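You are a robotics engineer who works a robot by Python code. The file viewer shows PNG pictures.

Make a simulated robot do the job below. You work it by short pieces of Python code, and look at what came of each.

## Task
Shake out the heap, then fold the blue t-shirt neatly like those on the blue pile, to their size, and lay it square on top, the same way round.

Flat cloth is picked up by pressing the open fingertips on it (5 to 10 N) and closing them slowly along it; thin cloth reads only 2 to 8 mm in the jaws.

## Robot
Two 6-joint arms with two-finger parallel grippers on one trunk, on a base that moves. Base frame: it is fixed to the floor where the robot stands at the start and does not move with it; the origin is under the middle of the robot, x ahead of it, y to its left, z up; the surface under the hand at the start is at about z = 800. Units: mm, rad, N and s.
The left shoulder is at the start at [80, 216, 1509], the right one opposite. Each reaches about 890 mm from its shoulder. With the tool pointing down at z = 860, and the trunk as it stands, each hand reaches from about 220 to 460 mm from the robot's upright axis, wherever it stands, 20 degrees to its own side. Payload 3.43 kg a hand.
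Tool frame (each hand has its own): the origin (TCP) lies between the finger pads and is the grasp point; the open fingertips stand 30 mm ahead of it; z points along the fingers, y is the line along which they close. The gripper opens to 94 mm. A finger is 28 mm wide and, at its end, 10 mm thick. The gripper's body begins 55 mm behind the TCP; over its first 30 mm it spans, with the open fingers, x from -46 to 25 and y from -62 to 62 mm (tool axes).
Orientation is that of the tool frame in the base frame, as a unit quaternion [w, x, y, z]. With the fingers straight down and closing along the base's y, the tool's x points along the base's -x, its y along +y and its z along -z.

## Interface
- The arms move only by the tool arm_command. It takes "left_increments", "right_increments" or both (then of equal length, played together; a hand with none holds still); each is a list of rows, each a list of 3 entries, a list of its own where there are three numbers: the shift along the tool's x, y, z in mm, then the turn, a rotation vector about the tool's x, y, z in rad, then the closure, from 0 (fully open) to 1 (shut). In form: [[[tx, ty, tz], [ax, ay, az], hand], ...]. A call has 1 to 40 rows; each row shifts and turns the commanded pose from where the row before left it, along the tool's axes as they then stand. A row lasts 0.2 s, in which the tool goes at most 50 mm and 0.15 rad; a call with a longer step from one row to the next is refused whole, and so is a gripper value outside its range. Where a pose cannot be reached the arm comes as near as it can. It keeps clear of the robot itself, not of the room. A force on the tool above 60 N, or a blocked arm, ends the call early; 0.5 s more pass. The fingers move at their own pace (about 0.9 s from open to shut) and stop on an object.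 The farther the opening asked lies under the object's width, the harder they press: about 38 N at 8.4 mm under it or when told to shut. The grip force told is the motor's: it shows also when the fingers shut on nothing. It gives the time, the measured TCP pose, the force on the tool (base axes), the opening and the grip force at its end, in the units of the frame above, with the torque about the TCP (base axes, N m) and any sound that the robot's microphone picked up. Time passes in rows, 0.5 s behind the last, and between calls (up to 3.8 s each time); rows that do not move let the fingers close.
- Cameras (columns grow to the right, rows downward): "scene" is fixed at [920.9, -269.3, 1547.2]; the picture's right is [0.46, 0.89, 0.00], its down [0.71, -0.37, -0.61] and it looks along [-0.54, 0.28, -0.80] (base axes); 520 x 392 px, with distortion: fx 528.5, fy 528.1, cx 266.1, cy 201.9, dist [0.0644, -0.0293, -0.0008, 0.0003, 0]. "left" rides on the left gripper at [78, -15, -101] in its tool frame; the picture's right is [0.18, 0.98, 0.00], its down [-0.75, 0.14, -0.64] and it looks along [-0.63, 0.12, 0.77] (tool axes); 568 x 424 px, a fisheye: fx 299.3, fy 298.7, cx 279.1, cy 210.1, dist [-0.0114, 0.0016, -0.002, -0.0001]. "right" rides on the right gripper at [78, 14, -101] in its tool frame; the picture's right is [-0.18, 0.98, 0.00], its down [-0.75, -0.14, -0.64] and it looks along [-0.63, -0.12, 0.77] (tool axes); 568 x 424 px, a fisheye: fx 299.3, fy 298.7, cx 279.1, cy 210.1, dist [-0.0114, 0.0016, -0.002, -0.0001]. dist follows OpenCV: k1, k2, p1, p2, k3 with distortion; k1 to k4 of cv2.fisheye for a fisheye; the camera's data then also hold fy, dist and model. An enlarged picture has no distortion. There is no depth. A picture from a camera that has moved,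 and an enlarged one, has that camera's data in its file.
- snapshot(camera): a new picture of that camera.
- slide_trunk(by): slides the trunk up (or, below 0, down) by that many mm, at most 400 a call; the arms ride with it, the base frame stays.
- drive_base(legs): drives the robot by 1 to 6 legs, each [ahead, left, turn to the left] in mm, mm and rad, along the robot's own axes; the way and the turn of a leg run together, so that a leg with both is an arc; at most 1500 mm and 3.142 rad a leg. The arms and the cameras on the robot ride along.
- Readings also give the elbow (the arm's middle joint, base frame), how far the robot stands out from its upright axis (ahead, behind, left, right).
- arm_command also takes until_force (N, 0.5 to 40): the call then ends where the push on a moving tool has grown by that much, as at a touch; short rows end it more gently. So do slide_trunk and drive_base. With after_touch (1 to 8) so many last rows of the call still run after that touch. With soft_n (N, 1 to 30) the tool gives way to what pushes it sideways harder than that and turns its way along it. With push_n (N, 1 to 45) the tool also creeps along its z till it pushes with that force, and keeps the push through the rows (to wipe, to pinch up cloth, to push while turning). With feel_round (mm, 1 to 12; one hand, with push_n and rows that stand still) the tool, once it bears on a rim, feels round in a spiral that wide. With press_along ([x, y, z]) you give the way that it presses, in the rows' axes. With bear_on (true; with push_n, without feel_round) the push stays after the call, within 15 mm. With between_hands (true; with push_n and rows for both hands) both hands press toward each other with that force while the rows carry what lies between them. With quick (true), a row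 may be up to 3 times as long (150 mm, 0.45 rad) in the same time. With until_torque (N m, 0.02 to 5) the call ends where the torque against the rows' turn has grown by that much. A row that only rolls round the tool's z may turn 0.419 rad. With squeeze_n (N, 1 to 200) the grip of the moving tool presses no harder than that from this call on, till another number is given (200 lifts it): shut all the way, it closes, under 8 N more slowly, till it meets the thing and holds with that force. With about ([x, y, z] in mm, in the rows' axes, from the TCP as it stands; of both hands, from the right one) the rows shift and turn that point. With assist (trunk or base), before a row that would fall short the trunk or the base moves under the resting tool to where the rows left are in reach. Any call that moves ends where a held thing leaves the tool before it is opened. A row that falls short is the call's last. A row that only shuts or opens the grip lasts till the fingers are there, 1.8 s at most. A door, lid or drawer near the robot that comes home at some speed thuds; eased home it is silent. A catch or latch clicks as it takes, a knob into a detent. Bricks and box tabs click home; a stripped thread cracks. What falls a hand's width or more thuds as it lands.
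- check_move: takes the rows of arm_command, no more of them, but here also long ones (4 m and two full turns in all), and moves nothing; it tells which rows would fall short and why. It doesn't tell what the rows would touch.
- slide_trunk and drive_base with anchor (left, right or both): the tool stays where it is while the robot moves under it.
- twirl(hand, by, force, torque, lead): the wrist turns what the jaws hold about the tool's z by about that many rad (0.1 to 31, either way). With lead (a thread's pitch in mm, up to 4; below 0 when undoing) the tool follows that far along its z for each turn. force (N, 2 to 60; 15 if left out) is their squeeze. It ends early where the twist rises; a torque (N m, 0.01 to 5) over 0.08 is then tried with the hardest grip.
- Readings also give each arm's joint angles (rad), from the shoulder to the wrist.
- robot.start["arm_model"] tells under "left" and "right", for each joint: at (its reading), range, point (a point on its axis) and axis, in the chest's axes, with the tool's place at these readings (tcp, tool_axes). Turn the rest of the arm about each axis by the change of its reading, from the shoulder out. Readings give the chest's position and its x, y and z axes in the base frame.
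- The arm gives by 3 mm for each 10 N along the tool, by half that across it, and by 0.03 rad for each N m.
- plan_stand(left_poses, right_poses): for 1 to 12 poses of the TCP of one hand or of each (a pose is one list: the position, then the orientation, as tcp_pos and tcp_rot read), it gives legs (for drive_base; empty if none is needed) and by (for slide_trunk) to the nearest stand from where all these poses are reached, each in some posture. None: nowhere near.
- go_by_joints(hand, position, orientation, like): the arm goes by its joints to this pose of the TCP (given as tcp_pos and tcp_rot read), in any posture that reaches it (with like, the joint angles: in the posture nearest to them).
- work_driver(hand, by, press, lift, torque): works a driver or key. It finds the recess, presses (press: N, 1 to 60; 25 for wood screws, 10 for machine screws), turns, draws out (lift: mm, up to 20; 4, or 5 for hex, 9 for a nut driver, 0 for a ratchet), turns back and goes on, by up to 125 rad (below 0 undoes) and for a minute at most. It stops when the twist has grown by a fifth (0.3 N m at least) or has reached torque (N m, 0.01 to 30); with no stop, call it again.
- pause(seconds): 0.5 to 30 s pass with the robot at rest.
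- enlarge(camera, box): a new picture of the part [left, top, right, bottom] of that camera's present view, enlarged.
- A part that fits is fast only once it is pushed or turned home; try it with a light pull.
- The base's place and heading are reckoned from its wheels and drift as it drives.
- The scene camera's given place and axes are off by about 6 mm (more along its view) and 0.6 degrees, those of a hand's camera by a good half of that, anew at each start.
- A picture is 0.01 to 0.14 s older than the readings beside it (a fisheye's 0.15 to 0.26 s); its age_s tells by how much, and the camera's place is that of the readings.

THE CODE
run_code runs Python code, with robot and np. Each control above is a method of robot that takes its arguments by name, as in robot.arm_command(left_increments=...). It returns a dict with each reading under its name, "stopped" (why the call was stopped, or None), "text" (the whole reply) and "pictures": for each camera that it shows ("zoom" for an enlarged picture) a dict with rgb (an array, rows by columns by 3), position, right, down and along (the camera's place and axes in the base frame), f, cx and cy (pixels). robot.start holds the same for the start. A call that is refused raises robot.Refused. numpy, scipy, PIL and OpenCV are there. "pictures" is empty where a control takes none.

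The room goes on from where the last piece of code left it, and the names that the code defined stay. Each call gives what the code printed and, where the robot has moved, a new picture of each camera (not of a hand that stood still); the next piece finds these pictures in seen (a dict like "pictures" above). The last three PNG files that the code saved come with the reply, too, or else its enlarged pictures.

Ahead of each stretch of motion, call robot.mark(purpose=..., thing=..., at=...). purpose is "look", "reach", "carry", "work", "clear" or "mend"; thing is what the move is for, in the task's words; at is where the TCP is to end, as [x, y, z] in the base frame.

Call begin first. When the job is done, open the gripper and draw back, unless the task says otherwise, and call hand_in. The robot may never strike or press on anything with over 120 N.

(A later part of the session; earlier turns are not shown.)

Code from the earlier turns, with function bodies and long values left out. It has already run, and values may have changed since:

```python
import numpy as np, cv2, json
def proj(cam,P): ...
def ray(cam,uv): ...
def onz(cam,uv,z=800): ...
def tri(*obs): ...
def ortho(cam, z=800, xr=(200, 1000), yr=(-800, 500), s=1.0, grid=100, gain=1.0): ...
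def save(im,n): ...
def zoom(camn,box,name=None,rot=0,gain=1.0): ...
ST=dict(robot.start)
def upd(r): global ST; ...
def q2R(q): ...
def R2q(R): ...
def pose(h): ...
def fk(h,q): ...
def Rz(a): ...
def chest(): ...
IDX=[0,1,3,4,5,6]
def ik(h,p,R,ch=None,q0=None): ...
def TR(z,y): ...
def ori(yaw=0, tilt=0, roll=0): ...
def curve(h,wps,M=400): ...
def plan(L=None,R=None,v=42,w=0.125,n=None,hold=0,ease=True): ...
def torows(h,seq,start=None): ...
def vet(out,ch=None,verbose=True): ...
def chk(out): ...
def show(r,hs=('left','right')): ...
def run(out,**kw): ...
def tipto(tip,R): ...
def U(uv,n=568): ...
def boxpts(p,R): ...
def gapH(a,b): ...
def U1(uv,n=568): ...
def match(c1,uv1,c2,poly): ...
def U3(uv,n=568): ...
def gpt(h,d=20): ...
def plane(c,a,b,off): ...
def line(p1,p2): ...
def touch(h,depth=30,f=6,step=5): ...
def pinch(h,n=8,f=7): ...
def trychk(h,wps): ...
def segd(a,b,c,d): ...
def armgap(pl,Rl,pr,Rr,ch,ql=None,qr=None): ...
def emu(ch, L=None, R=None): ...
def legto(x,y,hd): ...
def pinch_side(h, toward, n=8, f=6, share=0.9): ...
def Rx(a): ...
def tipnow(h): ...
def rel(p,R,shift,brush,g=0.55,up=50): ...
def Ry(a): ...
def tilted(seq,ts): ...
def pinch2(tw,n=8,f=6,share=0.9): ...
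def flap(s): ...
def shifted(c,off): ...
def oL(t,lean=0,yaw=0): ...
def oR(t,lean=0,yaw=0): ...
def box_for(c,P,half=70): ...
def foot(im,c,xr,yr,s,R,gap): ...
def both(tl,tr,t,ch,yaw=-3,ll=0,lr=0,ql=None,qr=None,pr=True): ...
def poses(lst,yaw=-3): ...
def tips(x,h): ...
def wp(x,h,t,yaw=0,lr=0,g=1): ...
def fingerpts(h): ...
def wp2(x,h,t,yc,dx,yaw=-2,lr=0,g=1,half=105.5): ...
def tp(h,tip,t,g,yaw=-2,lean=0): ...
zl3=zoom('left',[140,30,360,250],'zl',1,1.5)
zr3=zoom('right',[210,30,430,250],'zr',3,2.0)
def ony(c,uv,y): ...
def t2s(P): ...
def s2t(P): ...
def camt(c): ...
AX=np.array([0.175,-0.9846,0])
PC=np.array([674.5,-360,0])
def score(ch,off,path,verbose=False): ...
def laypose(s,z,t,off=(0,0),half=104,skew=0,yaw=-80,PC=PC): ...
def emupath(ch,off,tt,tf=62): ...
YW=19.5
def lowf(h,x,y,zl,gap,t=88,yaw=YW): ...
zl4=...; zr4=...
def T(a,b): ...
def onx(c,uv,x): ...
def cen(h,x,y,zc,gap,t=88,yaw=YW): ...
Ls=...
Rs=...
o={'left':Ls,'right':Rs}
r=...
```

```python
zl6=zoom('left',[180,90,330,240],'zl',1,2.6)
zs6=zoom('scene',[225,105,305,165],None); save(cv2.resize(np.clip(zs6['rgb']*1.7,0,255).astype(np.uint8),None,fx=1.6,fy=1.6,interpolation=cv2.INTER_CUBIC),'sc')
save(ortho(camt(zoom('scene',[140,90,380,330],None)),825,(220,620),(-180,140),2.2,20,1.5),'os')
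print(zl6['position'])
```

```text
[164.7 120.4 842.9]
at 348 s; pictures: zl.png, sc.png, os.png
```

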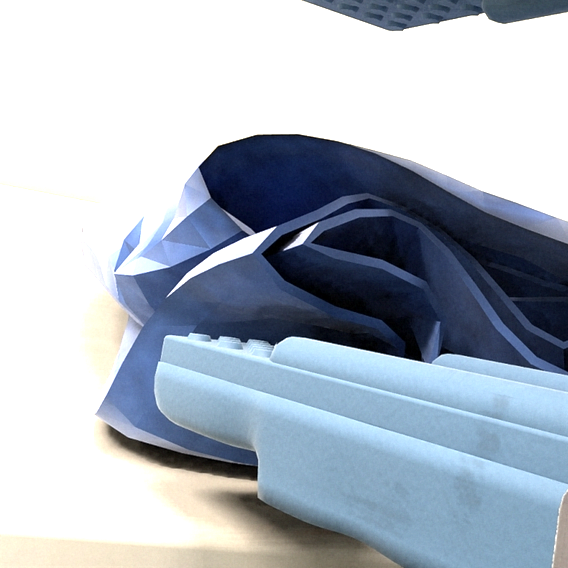

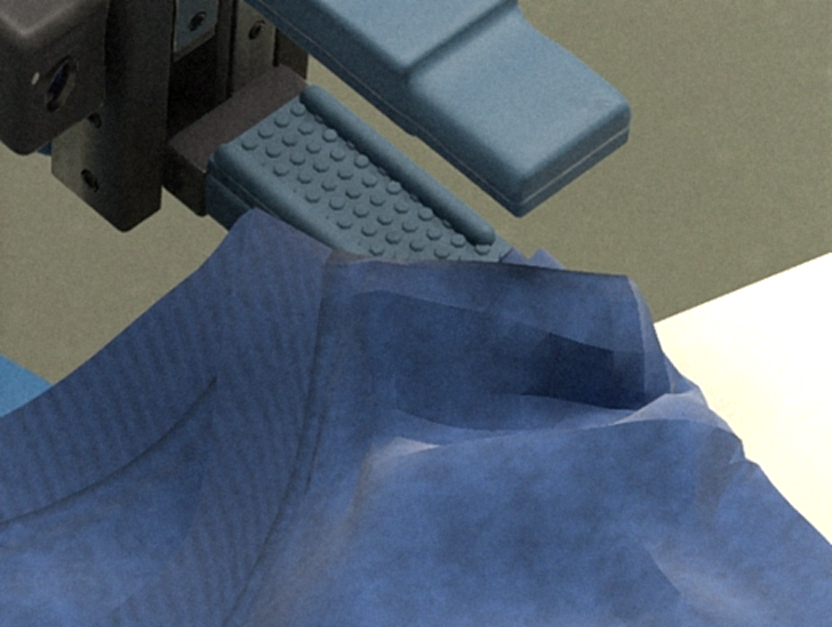

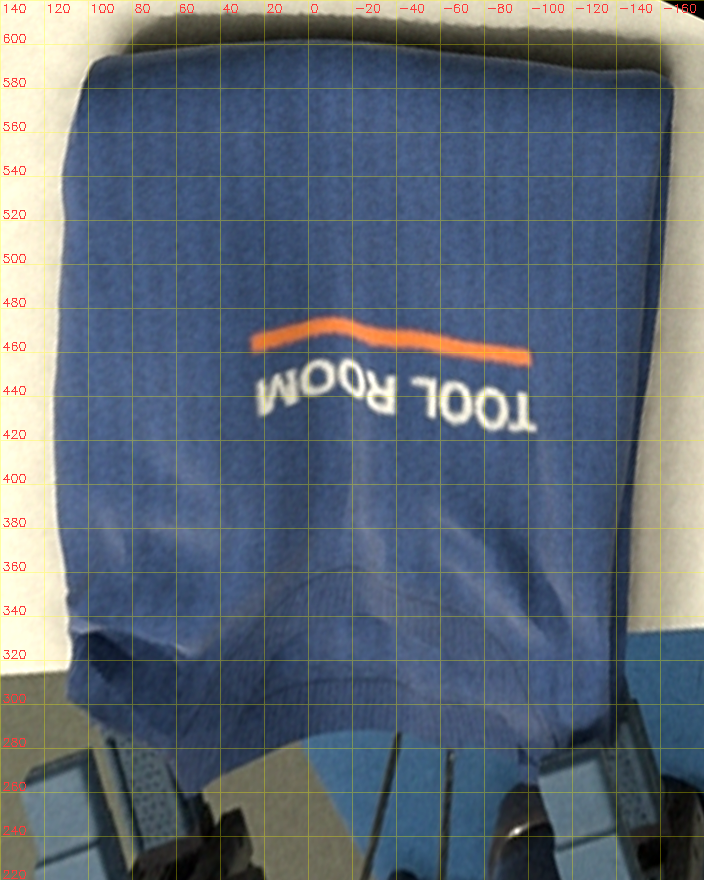

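```python
o={}
for h in('left','right'):
    p,R=pose(h); o[h]=[(p,R,g) for g in(0.68,0.8,0.92,1,1,1,1)]
robot.mark(purpose='work',thing='grip the collar end of the folded blue t-shirt',at=[float(x) for x in pose('left')[0]])
r=run(o)
zl6=zoom('left',[200,90,350,240],'zl',1,2.2); zr6=zoom('right',[200,90,350,240],'zr',3,2.6)
zs6=zoom('scene',[140,95,310,223],None); save(cv2.resize(np.clip(zs6['rgb']*1.7,0,255).astype(np.uint8),None,fx=2,fy=2,interpolation=cv2.INTER_CUBIC),'sc')
```

```text
stopped: None clock 351.7
  left [287.3, 81.4, 847.1] F [0.1, -2.1, -1.8] gap 4.7 grip 38.4
  right [269.6, -127.7, 824.0] F [0.0, 1.3, -0.2] gap 7.4 grip 34.9
at 352 s; pictures: scene, right, left, zl.png, zr.png, sc.png
```

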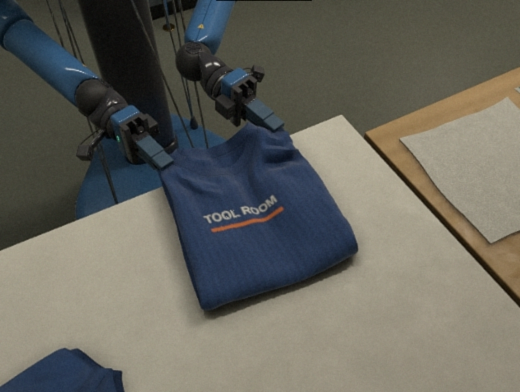

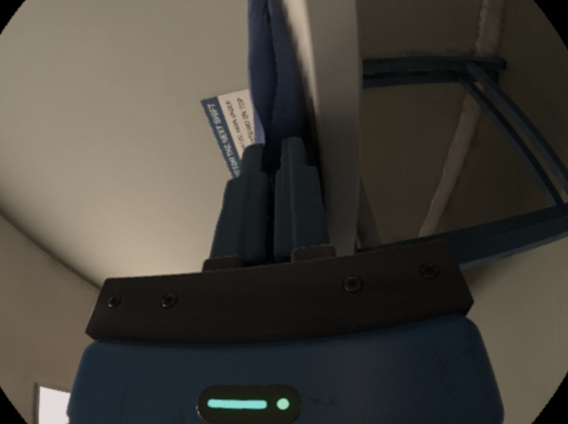

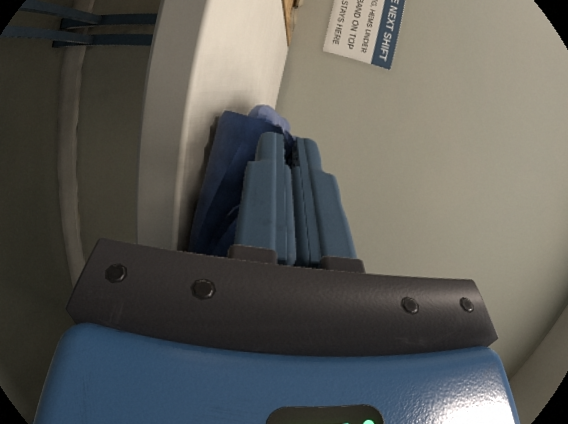

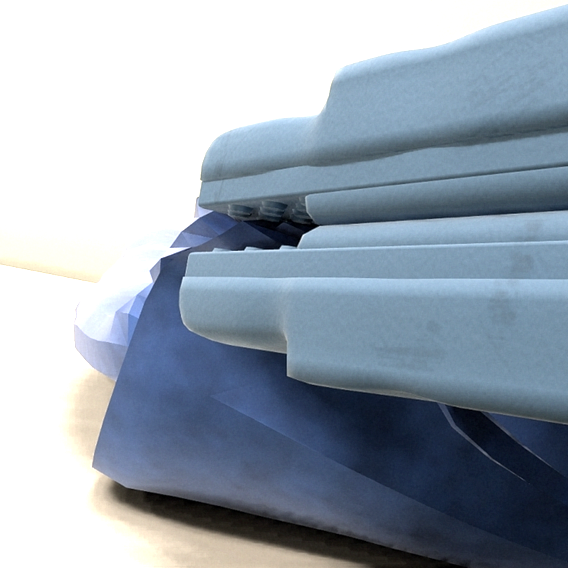

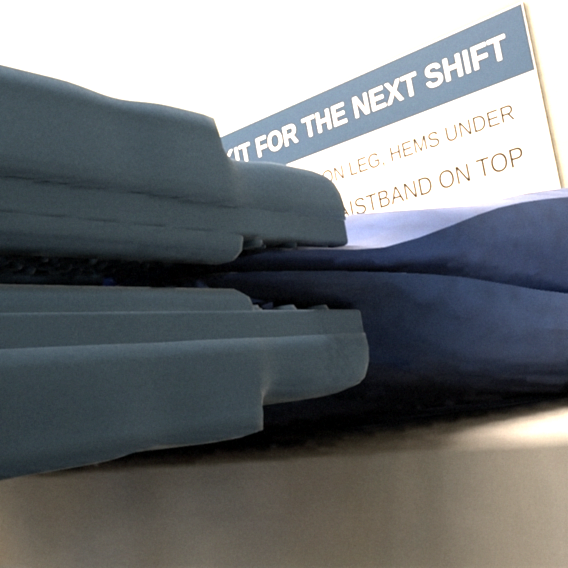

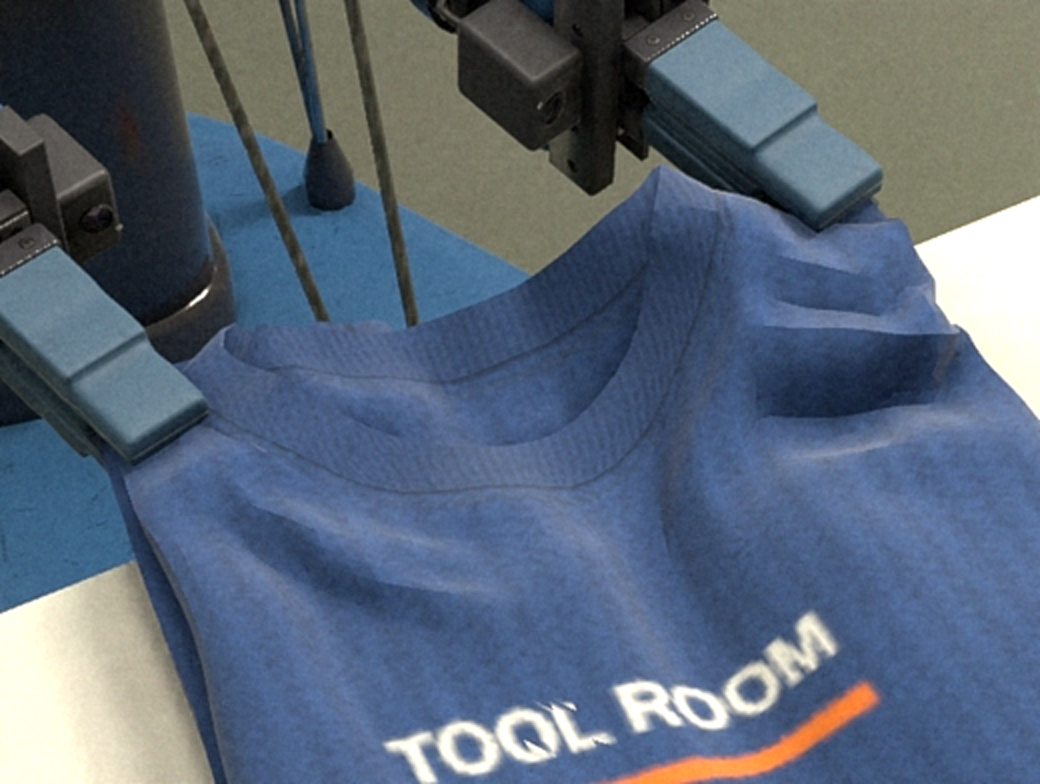

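```python
for yaw in(17.5,14,10):
    for t in(88,80,72):
        p,A,_=cen('right',266,-118,822,7,t,yaw); q,e,P=ik('right',p,A); print(yaw,t,round(e,1),np.round(q[IDX],2),np.round(P[3]),np.round(P[5]))
for x,z,t in((255,822,84),(240,790,88),(300,790,88)):
    p,A,_=cen('left',x,88,z,7,t); q,e,P=ik('left',p,A); print('L',round(e,1),np.round(q[IDX],2),np.round(P[3]),np.round(P[5]))
print(emu(chest(),[cen('left',255,90,822,7,84)[:2],cen('left',235,82,790,7,88)[:2],cen('left',300,90,790,7,88)[:2]],[cen('right',266,-118,822,7,84,14)[:2]]*3))
```

```text
17.5 88 0.0 [-0.56 -0.45  1.76 -2.33 -0.32  0.79] [-214. -341.  948.] [  42. -189.  830.]
17.5 80 0.0 [-0.55 -0.47  1.88 -1.49 -0.22 -0.04] [-220. -343.  950.] [  45. -188.  863.]
17.5 72 0.0 [-0.54 -0.47  1.98 -0.67 -0.33 -0.86] [-220. -342.  950.] [  53. -185.  895.]
14 88 0.0 [-0.63 -0.44  1.76 -2.08 -0.43  0.56] [-205. -347.  946.] [  38. -175.  830.]
14 80 0.0 [-0.63 -0.46  1.88 -1.49 -0.36 -0.02] [-211. -350.  949.] [  41. -174.  863.]
14 72 0.0 [-0.61 -0.46  1.98 -0.89 -0.43 -0.61] [-212. -348.  949.] [  49. -172.  895.]
10 88 0.0 [-0.72 -0.42  1.75 -1.91 -0.56  0.42] [-194. -350.  944.] [  35. -159.  830.]
10 80 0.0 [-0.71 -0.44  1.86 -1.48 -0.51 -0.01] [-200. -354.  946.] [  38. -158.  863.]
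10 72 0.0 [-0.69 -0.44  1.97 -1.03 -0.55 -0.45] [-202. -352.  946.] [  46. -157.  895.]
L 0.0 [-0.81 -0.41  1.79 -1.54 -1.16  0.16] [-172.  235.  942.] [ 35.  10. 847.]
L 0.0 [-0.87 -0.38  1.61 -1.65 -1.24  0.35] [-161.  233.  940.] [ 19.  10. 798.]
L 0.0 [-0.67 -0.27  1.53 -1.72 -1.04  0.34] [-146.  194.  931.] [ 79.  10. 798.]
every row is in reach
at 352 s; pictures: scene
```

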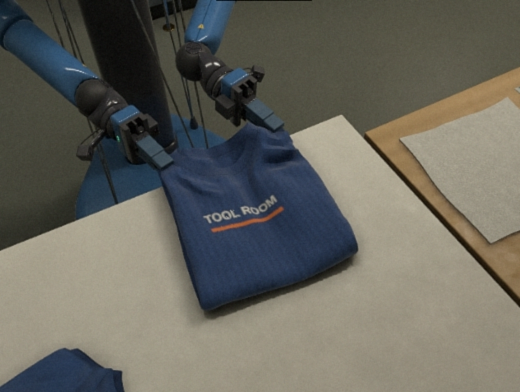

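```python
o=plan(L=[cen('left',285,93,838,0,84),cen('left',256,94,826,0,84)],R=[cen('right',288,-118.5,824,0,84,16.5),cen('right',268,-117.5,824,0,80,15.5)],v=14,n=8)
vet(o); r=chk(o)
if 'every row' in r['text']:
    robot.mark(purpose='mend',thing='draw the blue t-shirt over the edge for a deeper left grip',at=[float(x) for x in o['left'][-1][0]])
    r=run(o); print(tipnow('left'),tipnow('right'),ST['right_joint angles'])
    zl6=zoom('left',[180,70,380,270],'zl',1,1.8)
    zs6=zoom('scene',[135,85,315,221],None); save(cv2.resize(np.clip(zs6['rgb']*1.7,0,255).astype(np.uint8),None,fx=2,fy=2,interpolation=cv2.INTER_CUBIC),'sc')
    save(ortho(camt(zoom('scene',[130,80,380,330],None)),825,(200,620),(-180,140),2.0,20,1.5),'os')
```

```text
left rows 8 ik err 0.0 dq 0.03 elbow zmin 933 q [-0.78 -0.42  0.    1.81 -1.54 -1.13  0.15] elbow [-177.  236.  944.]
right rows 8 ik err 0.0 dq 0.22 elbow zmin 940 q [-0.59 -0.46  0.    1.88 -1.46 -0.3  -0.06] elbow [-214. -346.  949.]
check: every row is in reach
stopped: None clock 353.8
  left [227.9, 83.3, 828.8] F [0.8, -2.0, -0.5] gap 4.7 grip 37.8
  right [238.8, -125.4, 829.4] F [1.4, 1.5, -0.3] gap 7.4 grip 34.2
[256.02425231  93.2838793  825.7424542 ] [ 267.29399338 -117.58095293  824.20819453] [-0.597, -0.464, 0.0, 1.885, -1.468, -0.305, -0.052]
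at 354 s; pictures: scene, right, left, zl.png, sc.png, os.png
```

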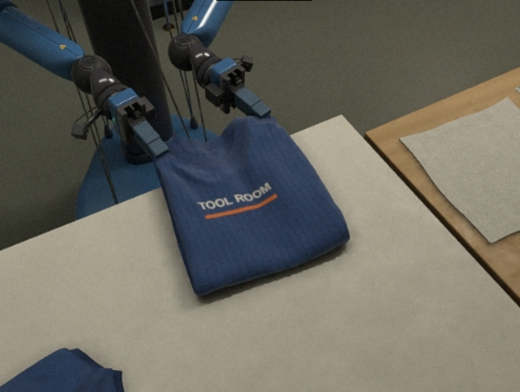

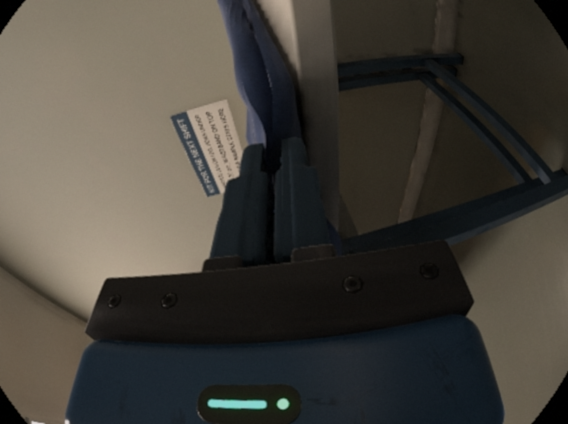

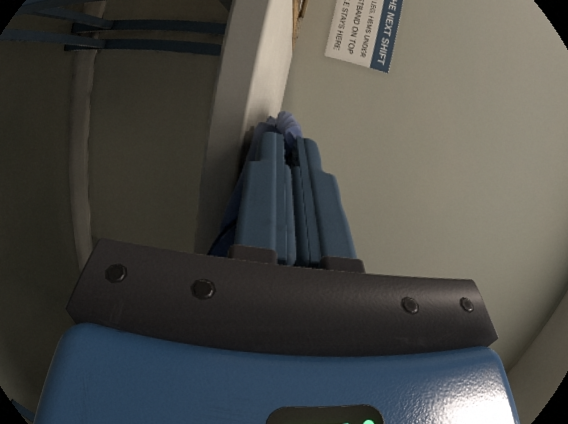

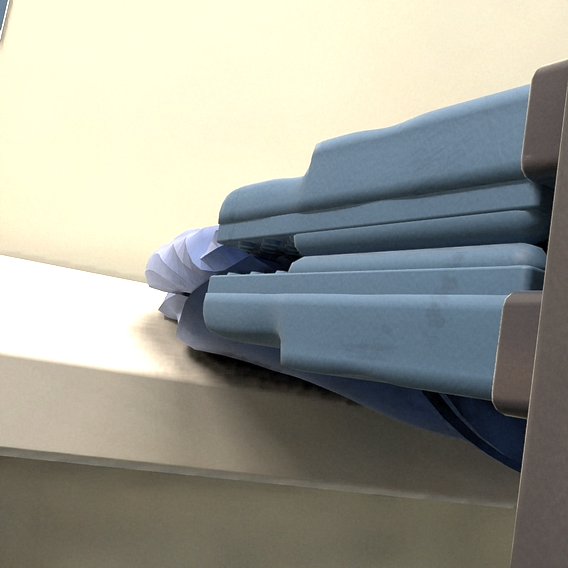

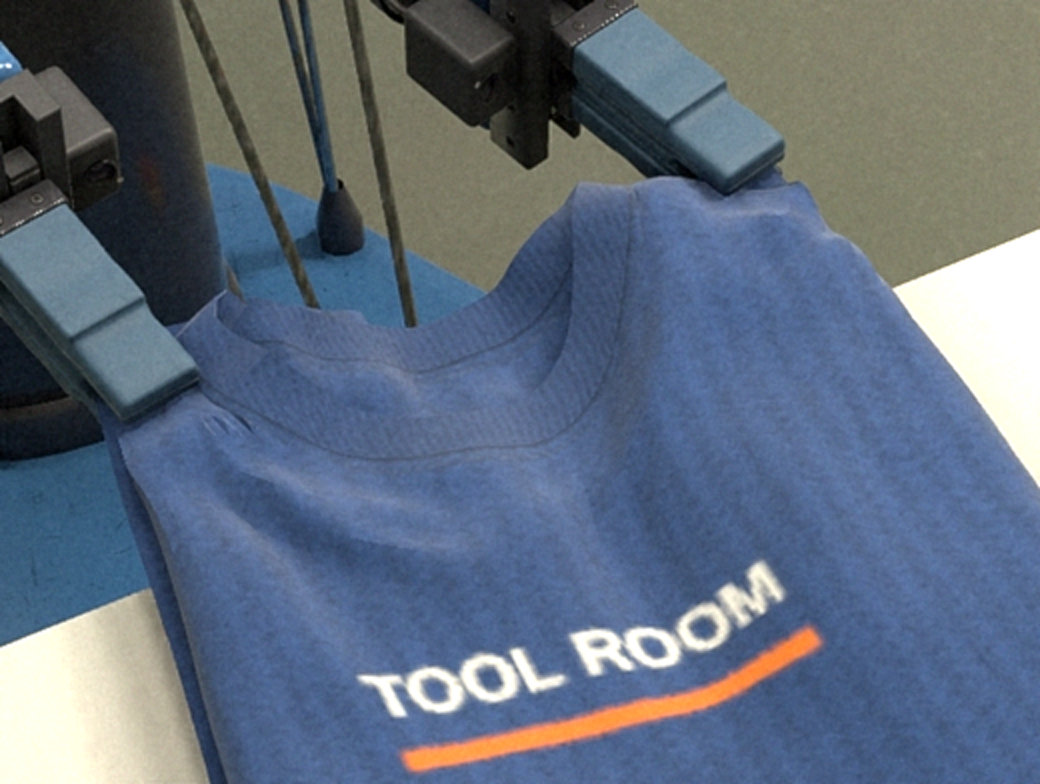

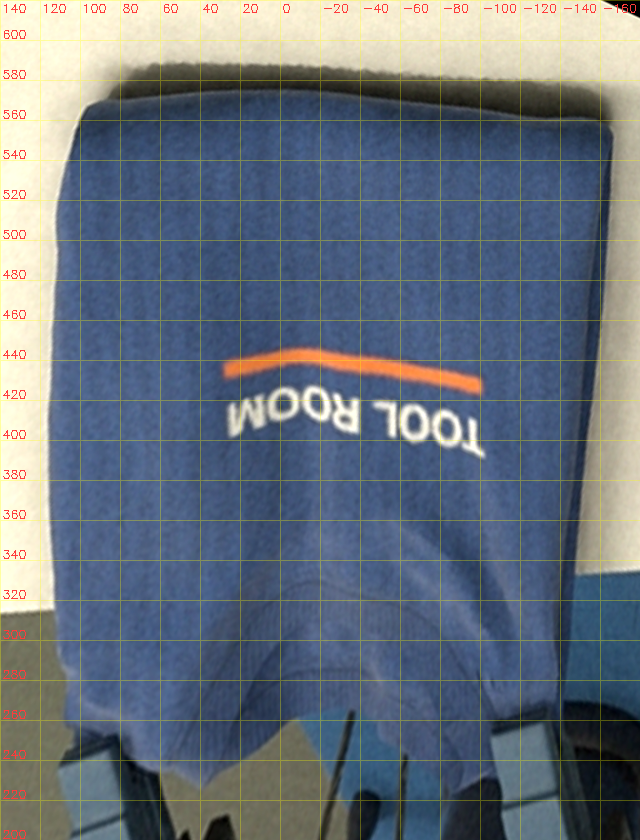

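```python
Ls=[cen('left',256,93,826,30,84),cen('left',255,93,826,60,85),cen('left',254,92,825,88,86),cen('left',253,91,820,88,87),cen('left',253,90,812,88,88),cen('left',254,88,803,88),cen('left',258,87,797,88),cen('left',268,88,795,88),cen('left',282,91,795,88),cen('left',294,93,795.5,88),cen('left',299,94,797,88)]
o={'left':Ls}
vet(o); r=chk(o)
if 'every row' in r['text']:
    r=run(o); print(tipnow('left'))
    zl7=zoom('left',[160,30,400,270],'zl',1,1.8)
    zs7=zoom('scene',[135,85,315,221],None); save(cv2.resize(np.clip(zs7['rgb']*1.7,0,255).astype(np.uint8),None,fx=2,fy=2,interpolation=cv2.INTER_CUBIC),'sc')
```

```text
left rows 11 ik err 0.0 dq 0.06 elbow zmin 932 q [-0.65 -0.29  0.    1.57 -1.71 -1.02  0.32] elbow [-152.  198.  932.]
check: every row is in reach
stopped: None clock 356.2
  left [270.8, 84.7, 798.3] F [-1.2, -1.6, -0.2] gap 87.7 grip 0.0
[299.02136569  94.79988979 797.05631812]
at 356 s; pictures: scene, left, zl.png, sc.png
```

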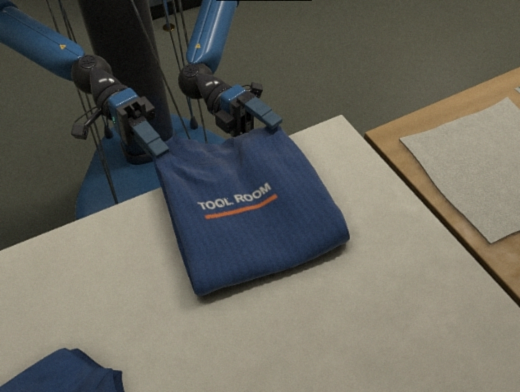

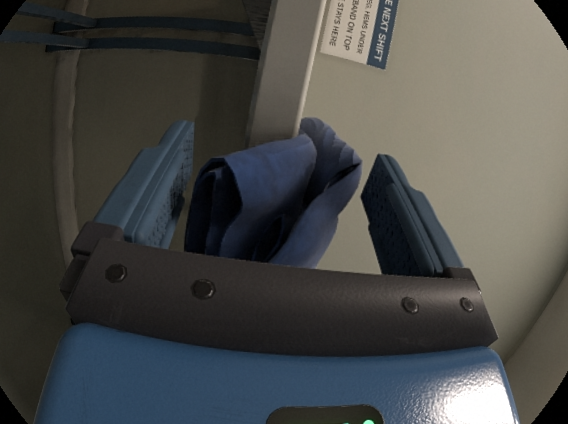

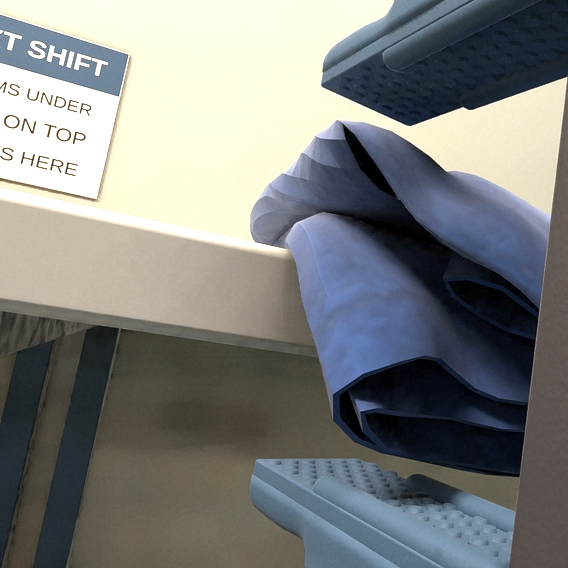

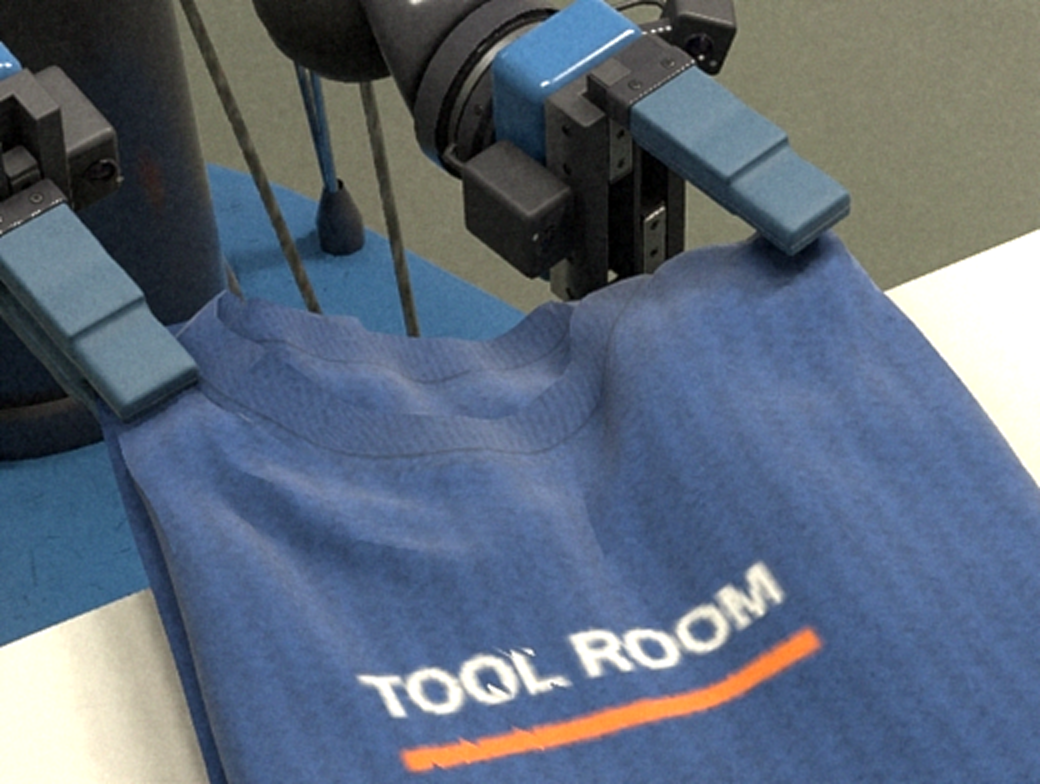

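```python
z7=camt(zs7)
print('collar corner',T((zl7,U1((342,122))),(z7,(831/2,235/2))),[np.round(ony(zl7,U1((342,122)),y)) for y in(108,105,102)])
print('hem corner',[np.round(ony(zl7,U1((334,405)),y)) for y in(110,107,104)])
print('collar edge',[np.round(ony(zl7,U1((410,210)),y)) for y in(90,85,80)], match(zl7,U1((410,210)),z7,[(380,118),(350,125),(330,135),(300,148)]))
print(zl7['position'])
```

```text
collar corner (array([295., 103., 837.]), 2.0) [array([269., 108., 829.]), array([292., 105., 837.]), array([315., 102., 845.])]
hem corner [array([214., 110., 778.]), array([229., 107., 776.]), array([243., 104., 774.])]
collar edge [array([269.,  90., 814.]), array([286.,  85., 818.]), array([304.,  80., 822.])] (array([264.8,  90.3, 813. ]), 0.7, array([380., 118.]))
[148.9 123.8 787.4]
at 356 s; pictures: none, as the robot has not moved
```

```python
Ls=[cen('left',300,94,805,88),cen('left',300,94,813,88),cen('left',296,93,815.5,88),cen('left',289,91.5,815.5,88),cen('left',284.5,90,815.5,88),cen('left',283.5,90,815.5,88),
    cen('left',283.5,90,815.5,76),cen('left',283.5,90,816,64),cen('left',283.5,90,818,52),cen('left',283.5,90,820,40),cen('left',283.5,90,822,28),cen('left',283.5,90,822,16),cen('left',283.5,90,822,0),cen('left',283.5,90,822,0),cen('left',283.5,90,822,0),cen('left',283.5,90,822,0)]
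o={'left':Ls}
vet(o); r=chk(o)
if 'every row' in r['text']:
    r=run(o); print(tipnow('left'),tipnow('right'))
    zl8=zoom('left',[180,70,380,270],'zl',1,1.8)
    zs8=zoom('scene',[135,85,315,221],None); save(cv2.resize(np.clip(zs8['rgb']*1.7,0,255).astype(np.uint8),None,fx=2,fy=2,interpolation=cv2.INTER_CUBIC),'sc')
    save(ortho(camt(zoom('scene',[130,80,380,330],None)),825,(200,620),(-180,140),2.0,20,1.5),'os')
```

```text
left rows 16 ik err 0.0 dq 0.03 elbow zmin 933 q [-0.71 -0.34  0.    1.69 -1.65 -1.07  0.23] elbow [-163.  212.  936.]
check: every row is in reach
stopped: None clock 361.1
  left [255.2, 79.5, 823.2] F [-0.5, -1.1, -2.1] gap 9.6 grip 34.9
[283.44955823  89.55225229 822.24360895] [ 267.19268458 -117.55242383  824.3441806 ]
at 361 s; pictures: scene, left, zl.png, sc.png, os.png
```

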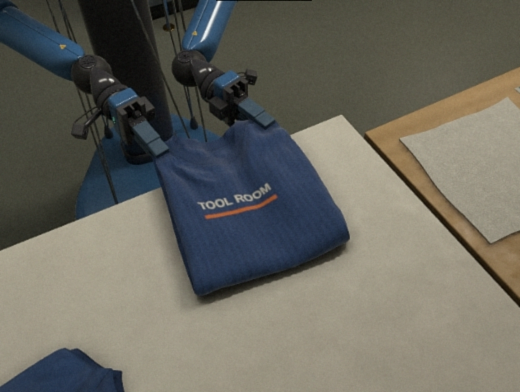

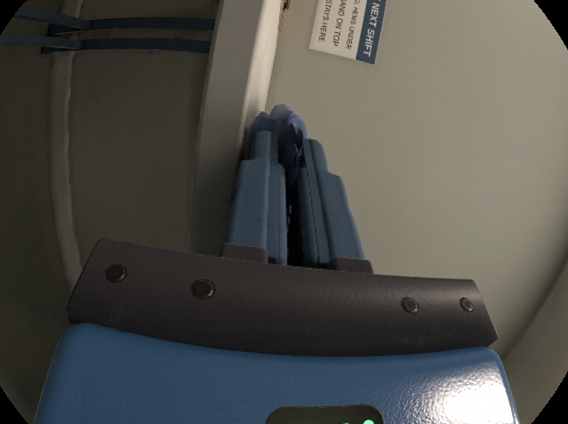

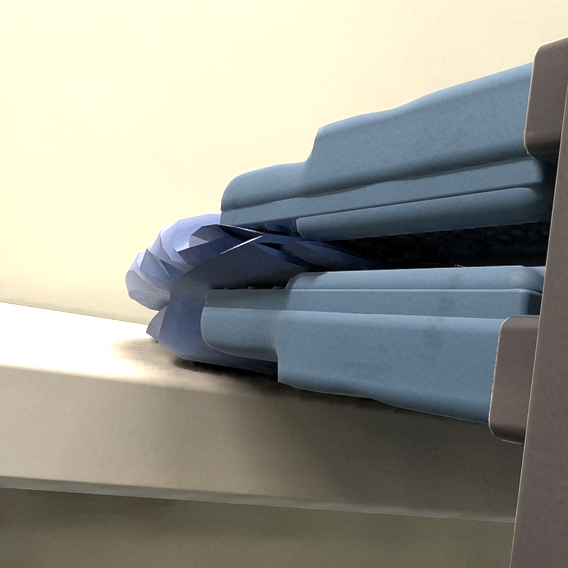

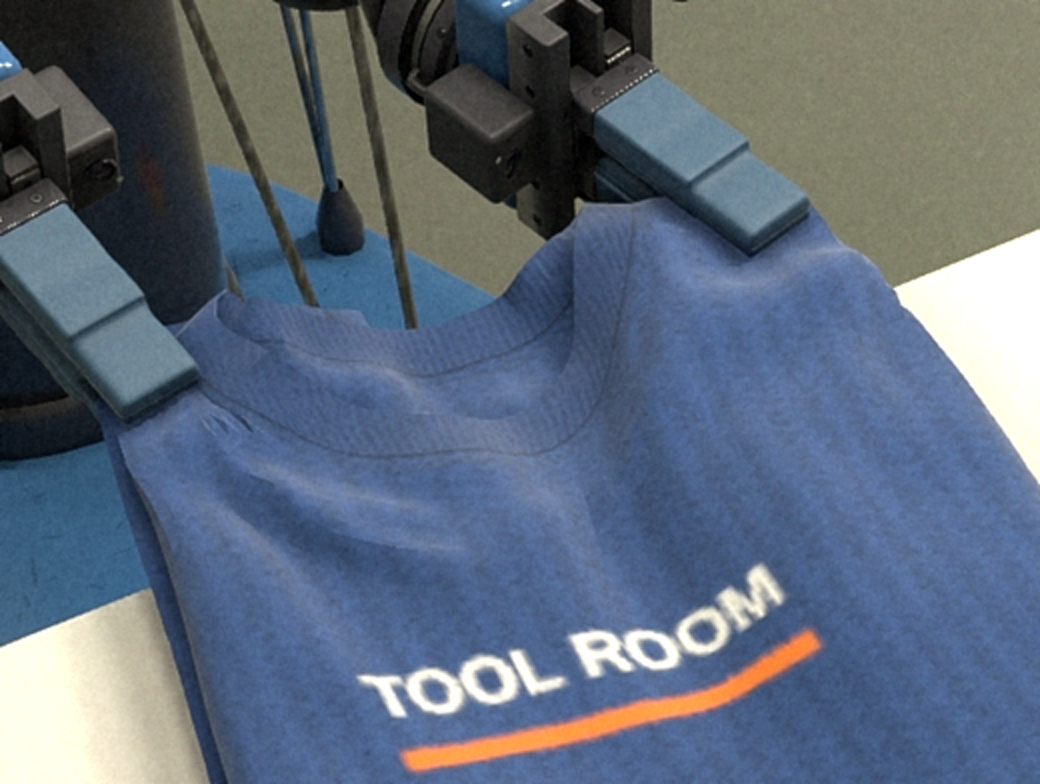

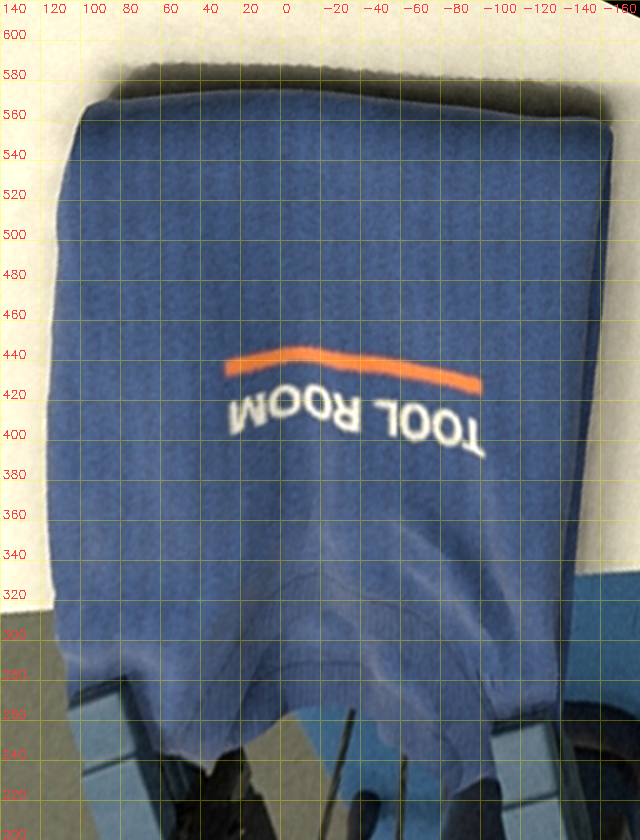

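```python
OFF=(23.5,20.5); HALF=104
def pair(mid,ax,t,g=1,off=None,half=None,dz=0,tr=None):
    off=OFF if off is None else off; half=HALF if half is None else half
    n=Rz(ax)@[0,1,0]; mid=np.array(mid,float)
    A=oL(t,0,ax+off[0]); B=oR(t if tr is None else tr,0,ax+off[1])
    return (tipto(mid+n*half+[0,0,dz/2],A),A,g),(tipto(mid-n*half-[0,0,dz/2],B),B,g)
XY=((125,-200),(115,-175),(115,-160),(100,-150),(85,-160),(85,-125),(55,-125))
print(XY)
for hd in(-32,-27,-22,-17):
    row=''
    for x,y in XY:
        tx=emupath((x,y,1290,hd),OFF,60)
        row+=('  ok ' if 'every row' in tx else '  '+('L' if 'left hand would' in tx else '-')+('R' if 'right hand would' in tx else '-')+' ')
    print(hd,row)
w=[pair((310,-16,862),-4.3,76),pair((400,-22,965),-5,66),pair((470,-30,1075),-11,58),pair((500,-50,1155),-26,52),pair((503,-80,1195),-43,48),pair((497,-107,1207),-55,45)]
o=plan(L=[x[0] for x in w],R=[x[1] for x in w],v=30,w=0.09)
vet(o); r=chk(o)
d=[np.linalg.norm((a[0]+30*a[1][:,2])-(b[0]+30*b[1][:,2])) for a,b in zip(o['left'],o['right'])]; print(np.round(d))
```

```text
((125, -200), (115, -175), (115, -160), (100, -150), (85, -160), (85, -125), (55, -125))
-32   -R   -R   -R   -R   -R   ok   ok 
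-27   -R   -R   ok   ok   ok   ok   L- 
-22   -R   ok   ok   ok   ok   L-   L- 
-17   ok   ok   ok   ok   ok   L-   L- 
left rows 27 ik err 0.0 dq 0.19 elbow zmin 926 q [-0.19  1.04  0.    1.46  0.24 -1.74 -1.77] elbow [ 227.   85. 1140.]
right rows 27 ik err 33.0 dq 0.36 elbow zmin 926 q [-0.54  0.78  0.    2.   -0.91 -2.01 -1.2 ] elbow [ 138. -137. 1058.]
check: right hand would fall short: row 22, 23, 24, 25, 26 (row 22: joint 5 at its end (1 is at the shoulder); short by 3.0 mm and 0.017 rad; the last pose is in reach with the trunk moved by 150.0 mm; with assist the robot looks for a place from which the rows are in reach)
[208. 208. 208. 208. 208. 208. 208. 208. 208. 208. 208. 208. 207. 207.
 208. 209. 209. 209. 208. 207. 207. 208. 208. 208. 208. 208. 208.]
at 361 s; pictures: scene
```

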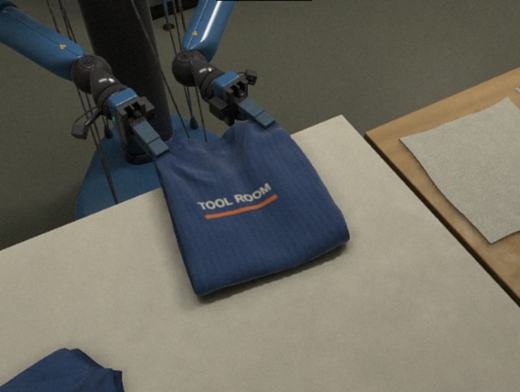

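```python
STAND=(103,-155,1290,-22.5)
c0=chest()
def back(P,ax):  # where a pose at the pile stands before the drive
    return Rz(c0[3]-STAND[3])@(np.array(P,float)-[STAND[0],STAND[1],0])+[c0[0],c0[1],0], ax+c0[3]-STAND[3]
for s,t in((110,56),(130,58),(150,56)):
    P,ax=back(PC+AX*s+[0,0,1200],-80); a,b=pair(P,ax,t)
    q1,e1,_=ik('left',a[0],a[1],None,[-0.19,1.04,0,1.46,0.24,-1.74,-1.77]); q2,e2,_=ik('right',b[0],b[1],None,[-0.54,0.78,0,2,-0.91,-2.0,-1.2]); print(s,t,np.round(P),round(ax),round(e1),np.round(q1[IDX],2),round(e2),np.round(q2[IDX],2))
P,ax=back(PC+AX*130+[0,0,1200],-80)
w=[pair((310,-16,862),-4.3,77),pair((400,-22,965),-5,69),pair((470,-30,1075),-11,63),pair((498,-55,1152),-27,60),pair((497,-100,1188),-45,59),pair(P,ax,58)]
o=plan(L=[x[0] for x in w],R=[x[1] for x in w],v=28,w=0.085)
vet(o); r=chk(o)
```

```text
110 56 [ 483. -136. 1200.] -59 0 [-0.22  0.91  1.61  0.31 -1.57 -1.79] 2 [-0.56  0.71  2.1  -1.04 -2.01 -1.23]
130 58 [ 493. -153. 1200.] -59 0 [-0.24  0.91  1.56  0.3  -1.49 -1.79] 0 [-0.52  0.7   2.1  -1.01 -1.97 -1.23]
150 56 [ 503. -170. 1200.] -59 0 [-0.27  0.97  1.47  0.27 -1.48 -1.78] 0 [-0.46  0.72  2.09 -0.95 -1.99 -1.25]
left rows 28 ik err 0.0 dq 0.18 elbow zmin 926 q [-0.24  0.91  0.    1.56  0.3  -1.49 -1.79] elbow [ 201.   74. 1098.]
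right rows 28 ik err 0.0 dq 0.36 elbow zmin 926 q [-0.52  0.7   0.    2.1  -1.01 -1.97 -1.23] elbow [ 124. -151. 1037.]
check: every row is in reach
at 361 s; pictures: scene
```

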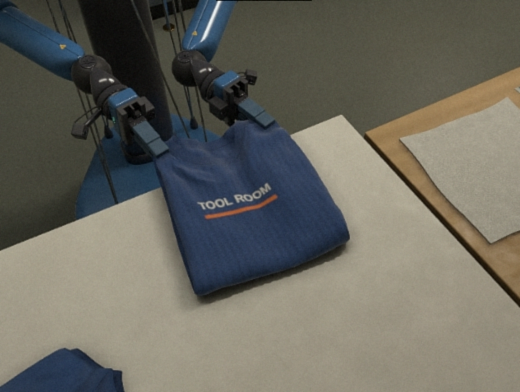

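```python
robot.mark(purpose='carry',thing='folded blue t-shirt to the blue pile',at=[770.0,-320.0,865.0])
r=run(o); print(tipnow('left'),tipnow('right'))
cs=robot.snapshot(camera='scene')['pictures']['scene']
save(cv2.resize(np.clip(cs['rgb']*1.3,0,255).astype(np.uint8),None,fx=2,fy=2,interpolation=cv2.INTER_CUBIC),'sc')
```

```text
stopped: None clock 367.4
  left [560.8, -85.2, 1215.5] F [0.5, 1.0, -2.4] gap 9.3 grip 34.5
  right [385.2, -192.0, 1215.5] F [1.6, 3.6, -0.4] gap 7.4 grip 33.2
[ 581.50008551  -99.96365964 1199.57703501] [ 405.21949708 -207.68526029 1199.58798107]
at 368 s; pictures: scene, right, left, sc.png
```

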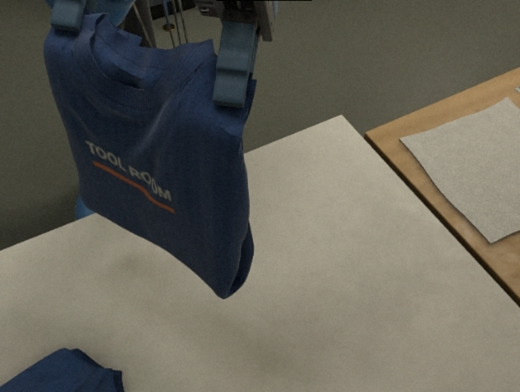

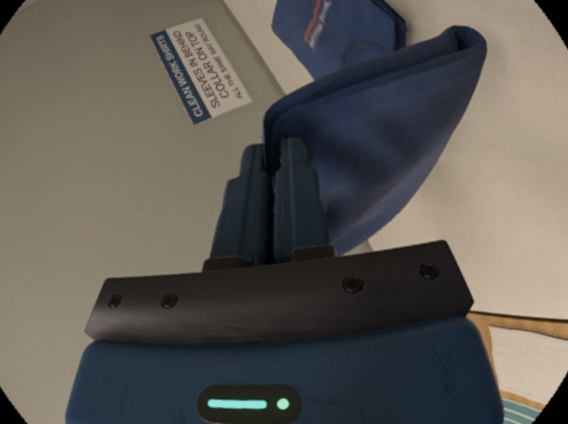

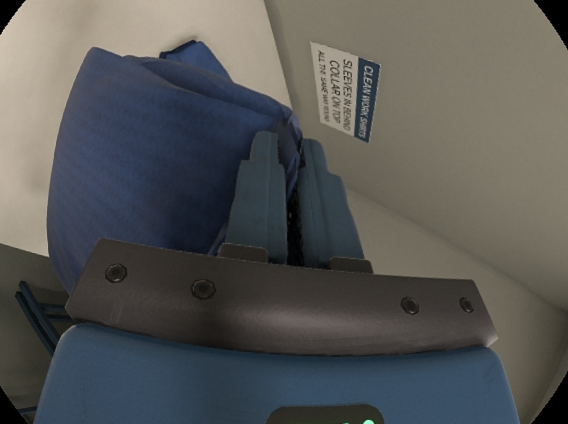

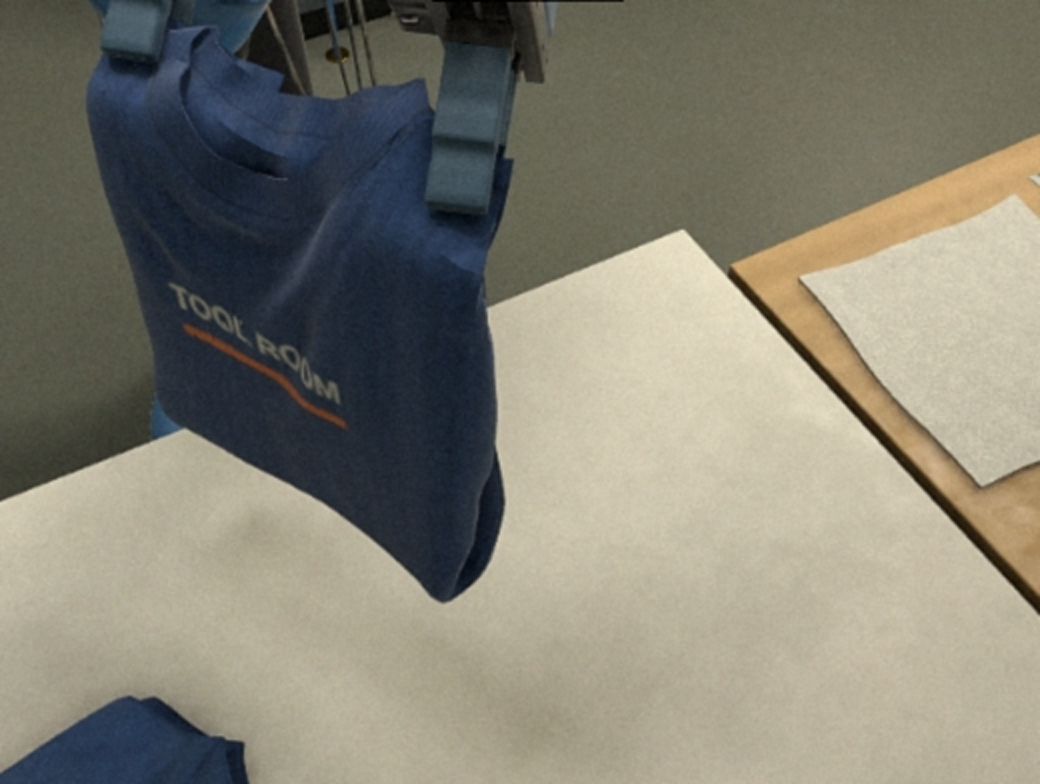

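```python
csA=robot.snapshot(camera='scene')['pictures']['scene']; clA=robot.snapshot(camera='left')['pictures']['left']; crA=robot.snapshot(camera='right')['pictures']['right']
zsA=zoom('scene',[20,130,290,333],'sc',0,1.5)
zlA=zoom('left',[10,10,250,250],'zl',1,1.3); zrA=zoom('right',[270,0,510,240],'zr',3,1.4)
```

```text
at 370 s; pictures: sc.png, zl.png, zr.png
```

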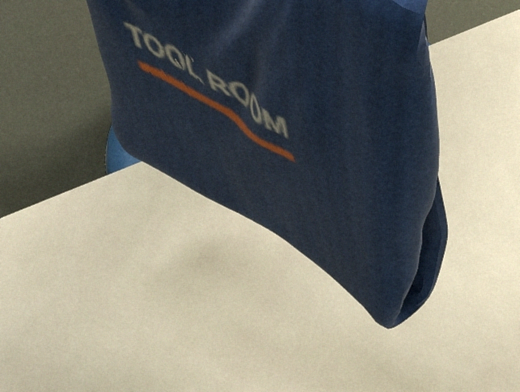

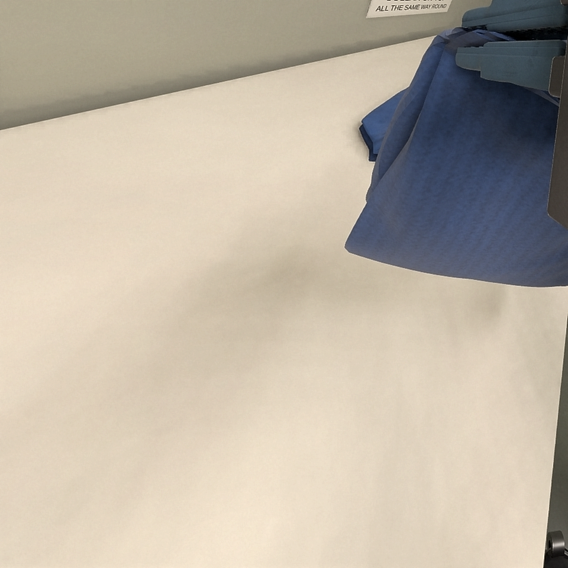

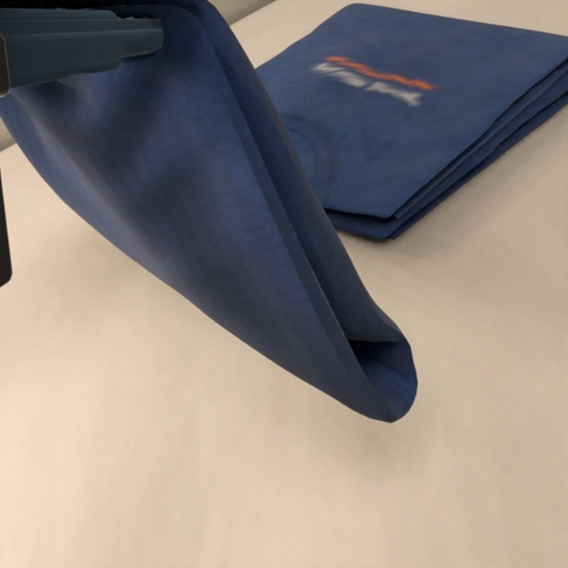

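```python
zt=camt(zsA)
Lb=tri((zt,(390,327)),(zlA,U1((346,248)))); print('L bottom',np.round(Lb[0]),Lb[1])
Rb=tri((zt,(127,152)),(zrA,U3((400,418)))); print('R bottom',np.round(Rb[0]),Rb[1])
mid=(tipnow('left')+tipnow('right'))/2; axv=Rz(-58.6)@[1,0,0]; nv=Rz(-58.6)@[0,1,0]
for nm,p in(('L',Lb[0]),('R',Rb[0])): print(nm,'along',round((p-mid)@axv),'lateral',round((p-mid)@nv),'drop',round(mid[2]-p[2]))
zp=zoom('scene',[0,300,160,392],'sc',0,1.8)
zrB=zoom('right',[250,0,430,130],'zr',3,1.5); print(zrB['rgb'].shape)
for nm,u,z in(('near shoulder',(393,216),834),('far fold',(352,4),855)):
    p=onz(zrA,U3(u),z); print(nm,np.round(p),'scene frame',np.round(t2s(p)))
```

```text
L bottom [ 622. -130.  892.] [11.251578014847546, 11.251578014847617]
R bottom [ 401. -258.  911.] [11.322698465243887, 11.322698465243892]
L along 47 lateral 122 drop 307
R along 41 lateral -133 drop 289
(568, 568, 3)
near shoulder [ 552. -363.  834.] scene frame [ 529. -390.  834.]
far fold [ 854. -576.  855.] scene frame [ 822. -615.  855.]
at 370 s; pictures: sc.png, zr.png
```

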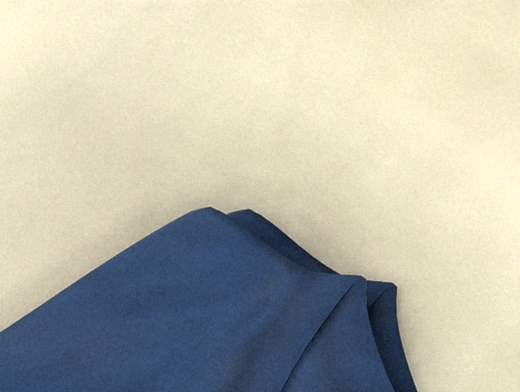

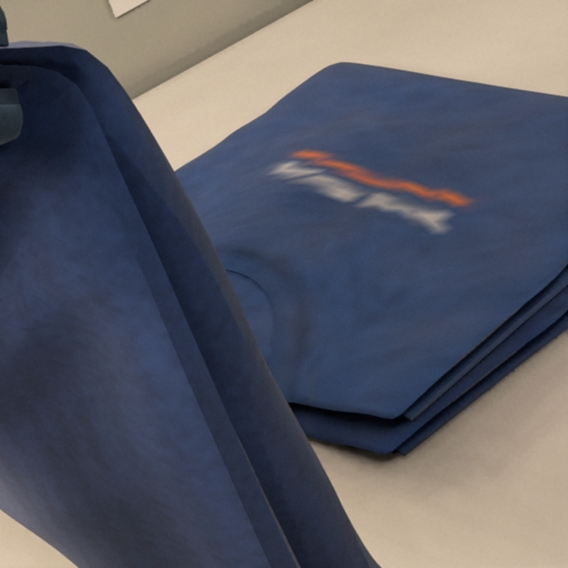

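```python
S=s2t((101,-156,0)); lg=legto(S[0],S[1],-20.1); print(S,lg)
r=upd(robot.drive_base(legs=[lg])); show(r); print(chest()); print(tipnow('left'),tipnow('right'))
```

```text
[ 114.40582585 -147.33192932    0.        ] [308.39035495176324, -31.787517080530442, -0.3312097696396173]
stopped: None clock 373.6
  left [810.1, -406.1, 1214.9] F [-0.3, -0.6, -1.3] gap 9.3 grip 34.2
  right [609.6, -452.4, 1214.8] F [0.6, 0.8, -0.3] gap 7.4 grip 33.3
(113.3, -149.4, 1289.6, np.float64(-19.384415589428333))
[ 825.10259407 -426.62853026 1198.9782659 ] [ 623.72800136 -473.56688589 1198.91407795]
at 374 s; pictures: scene, right, left
```

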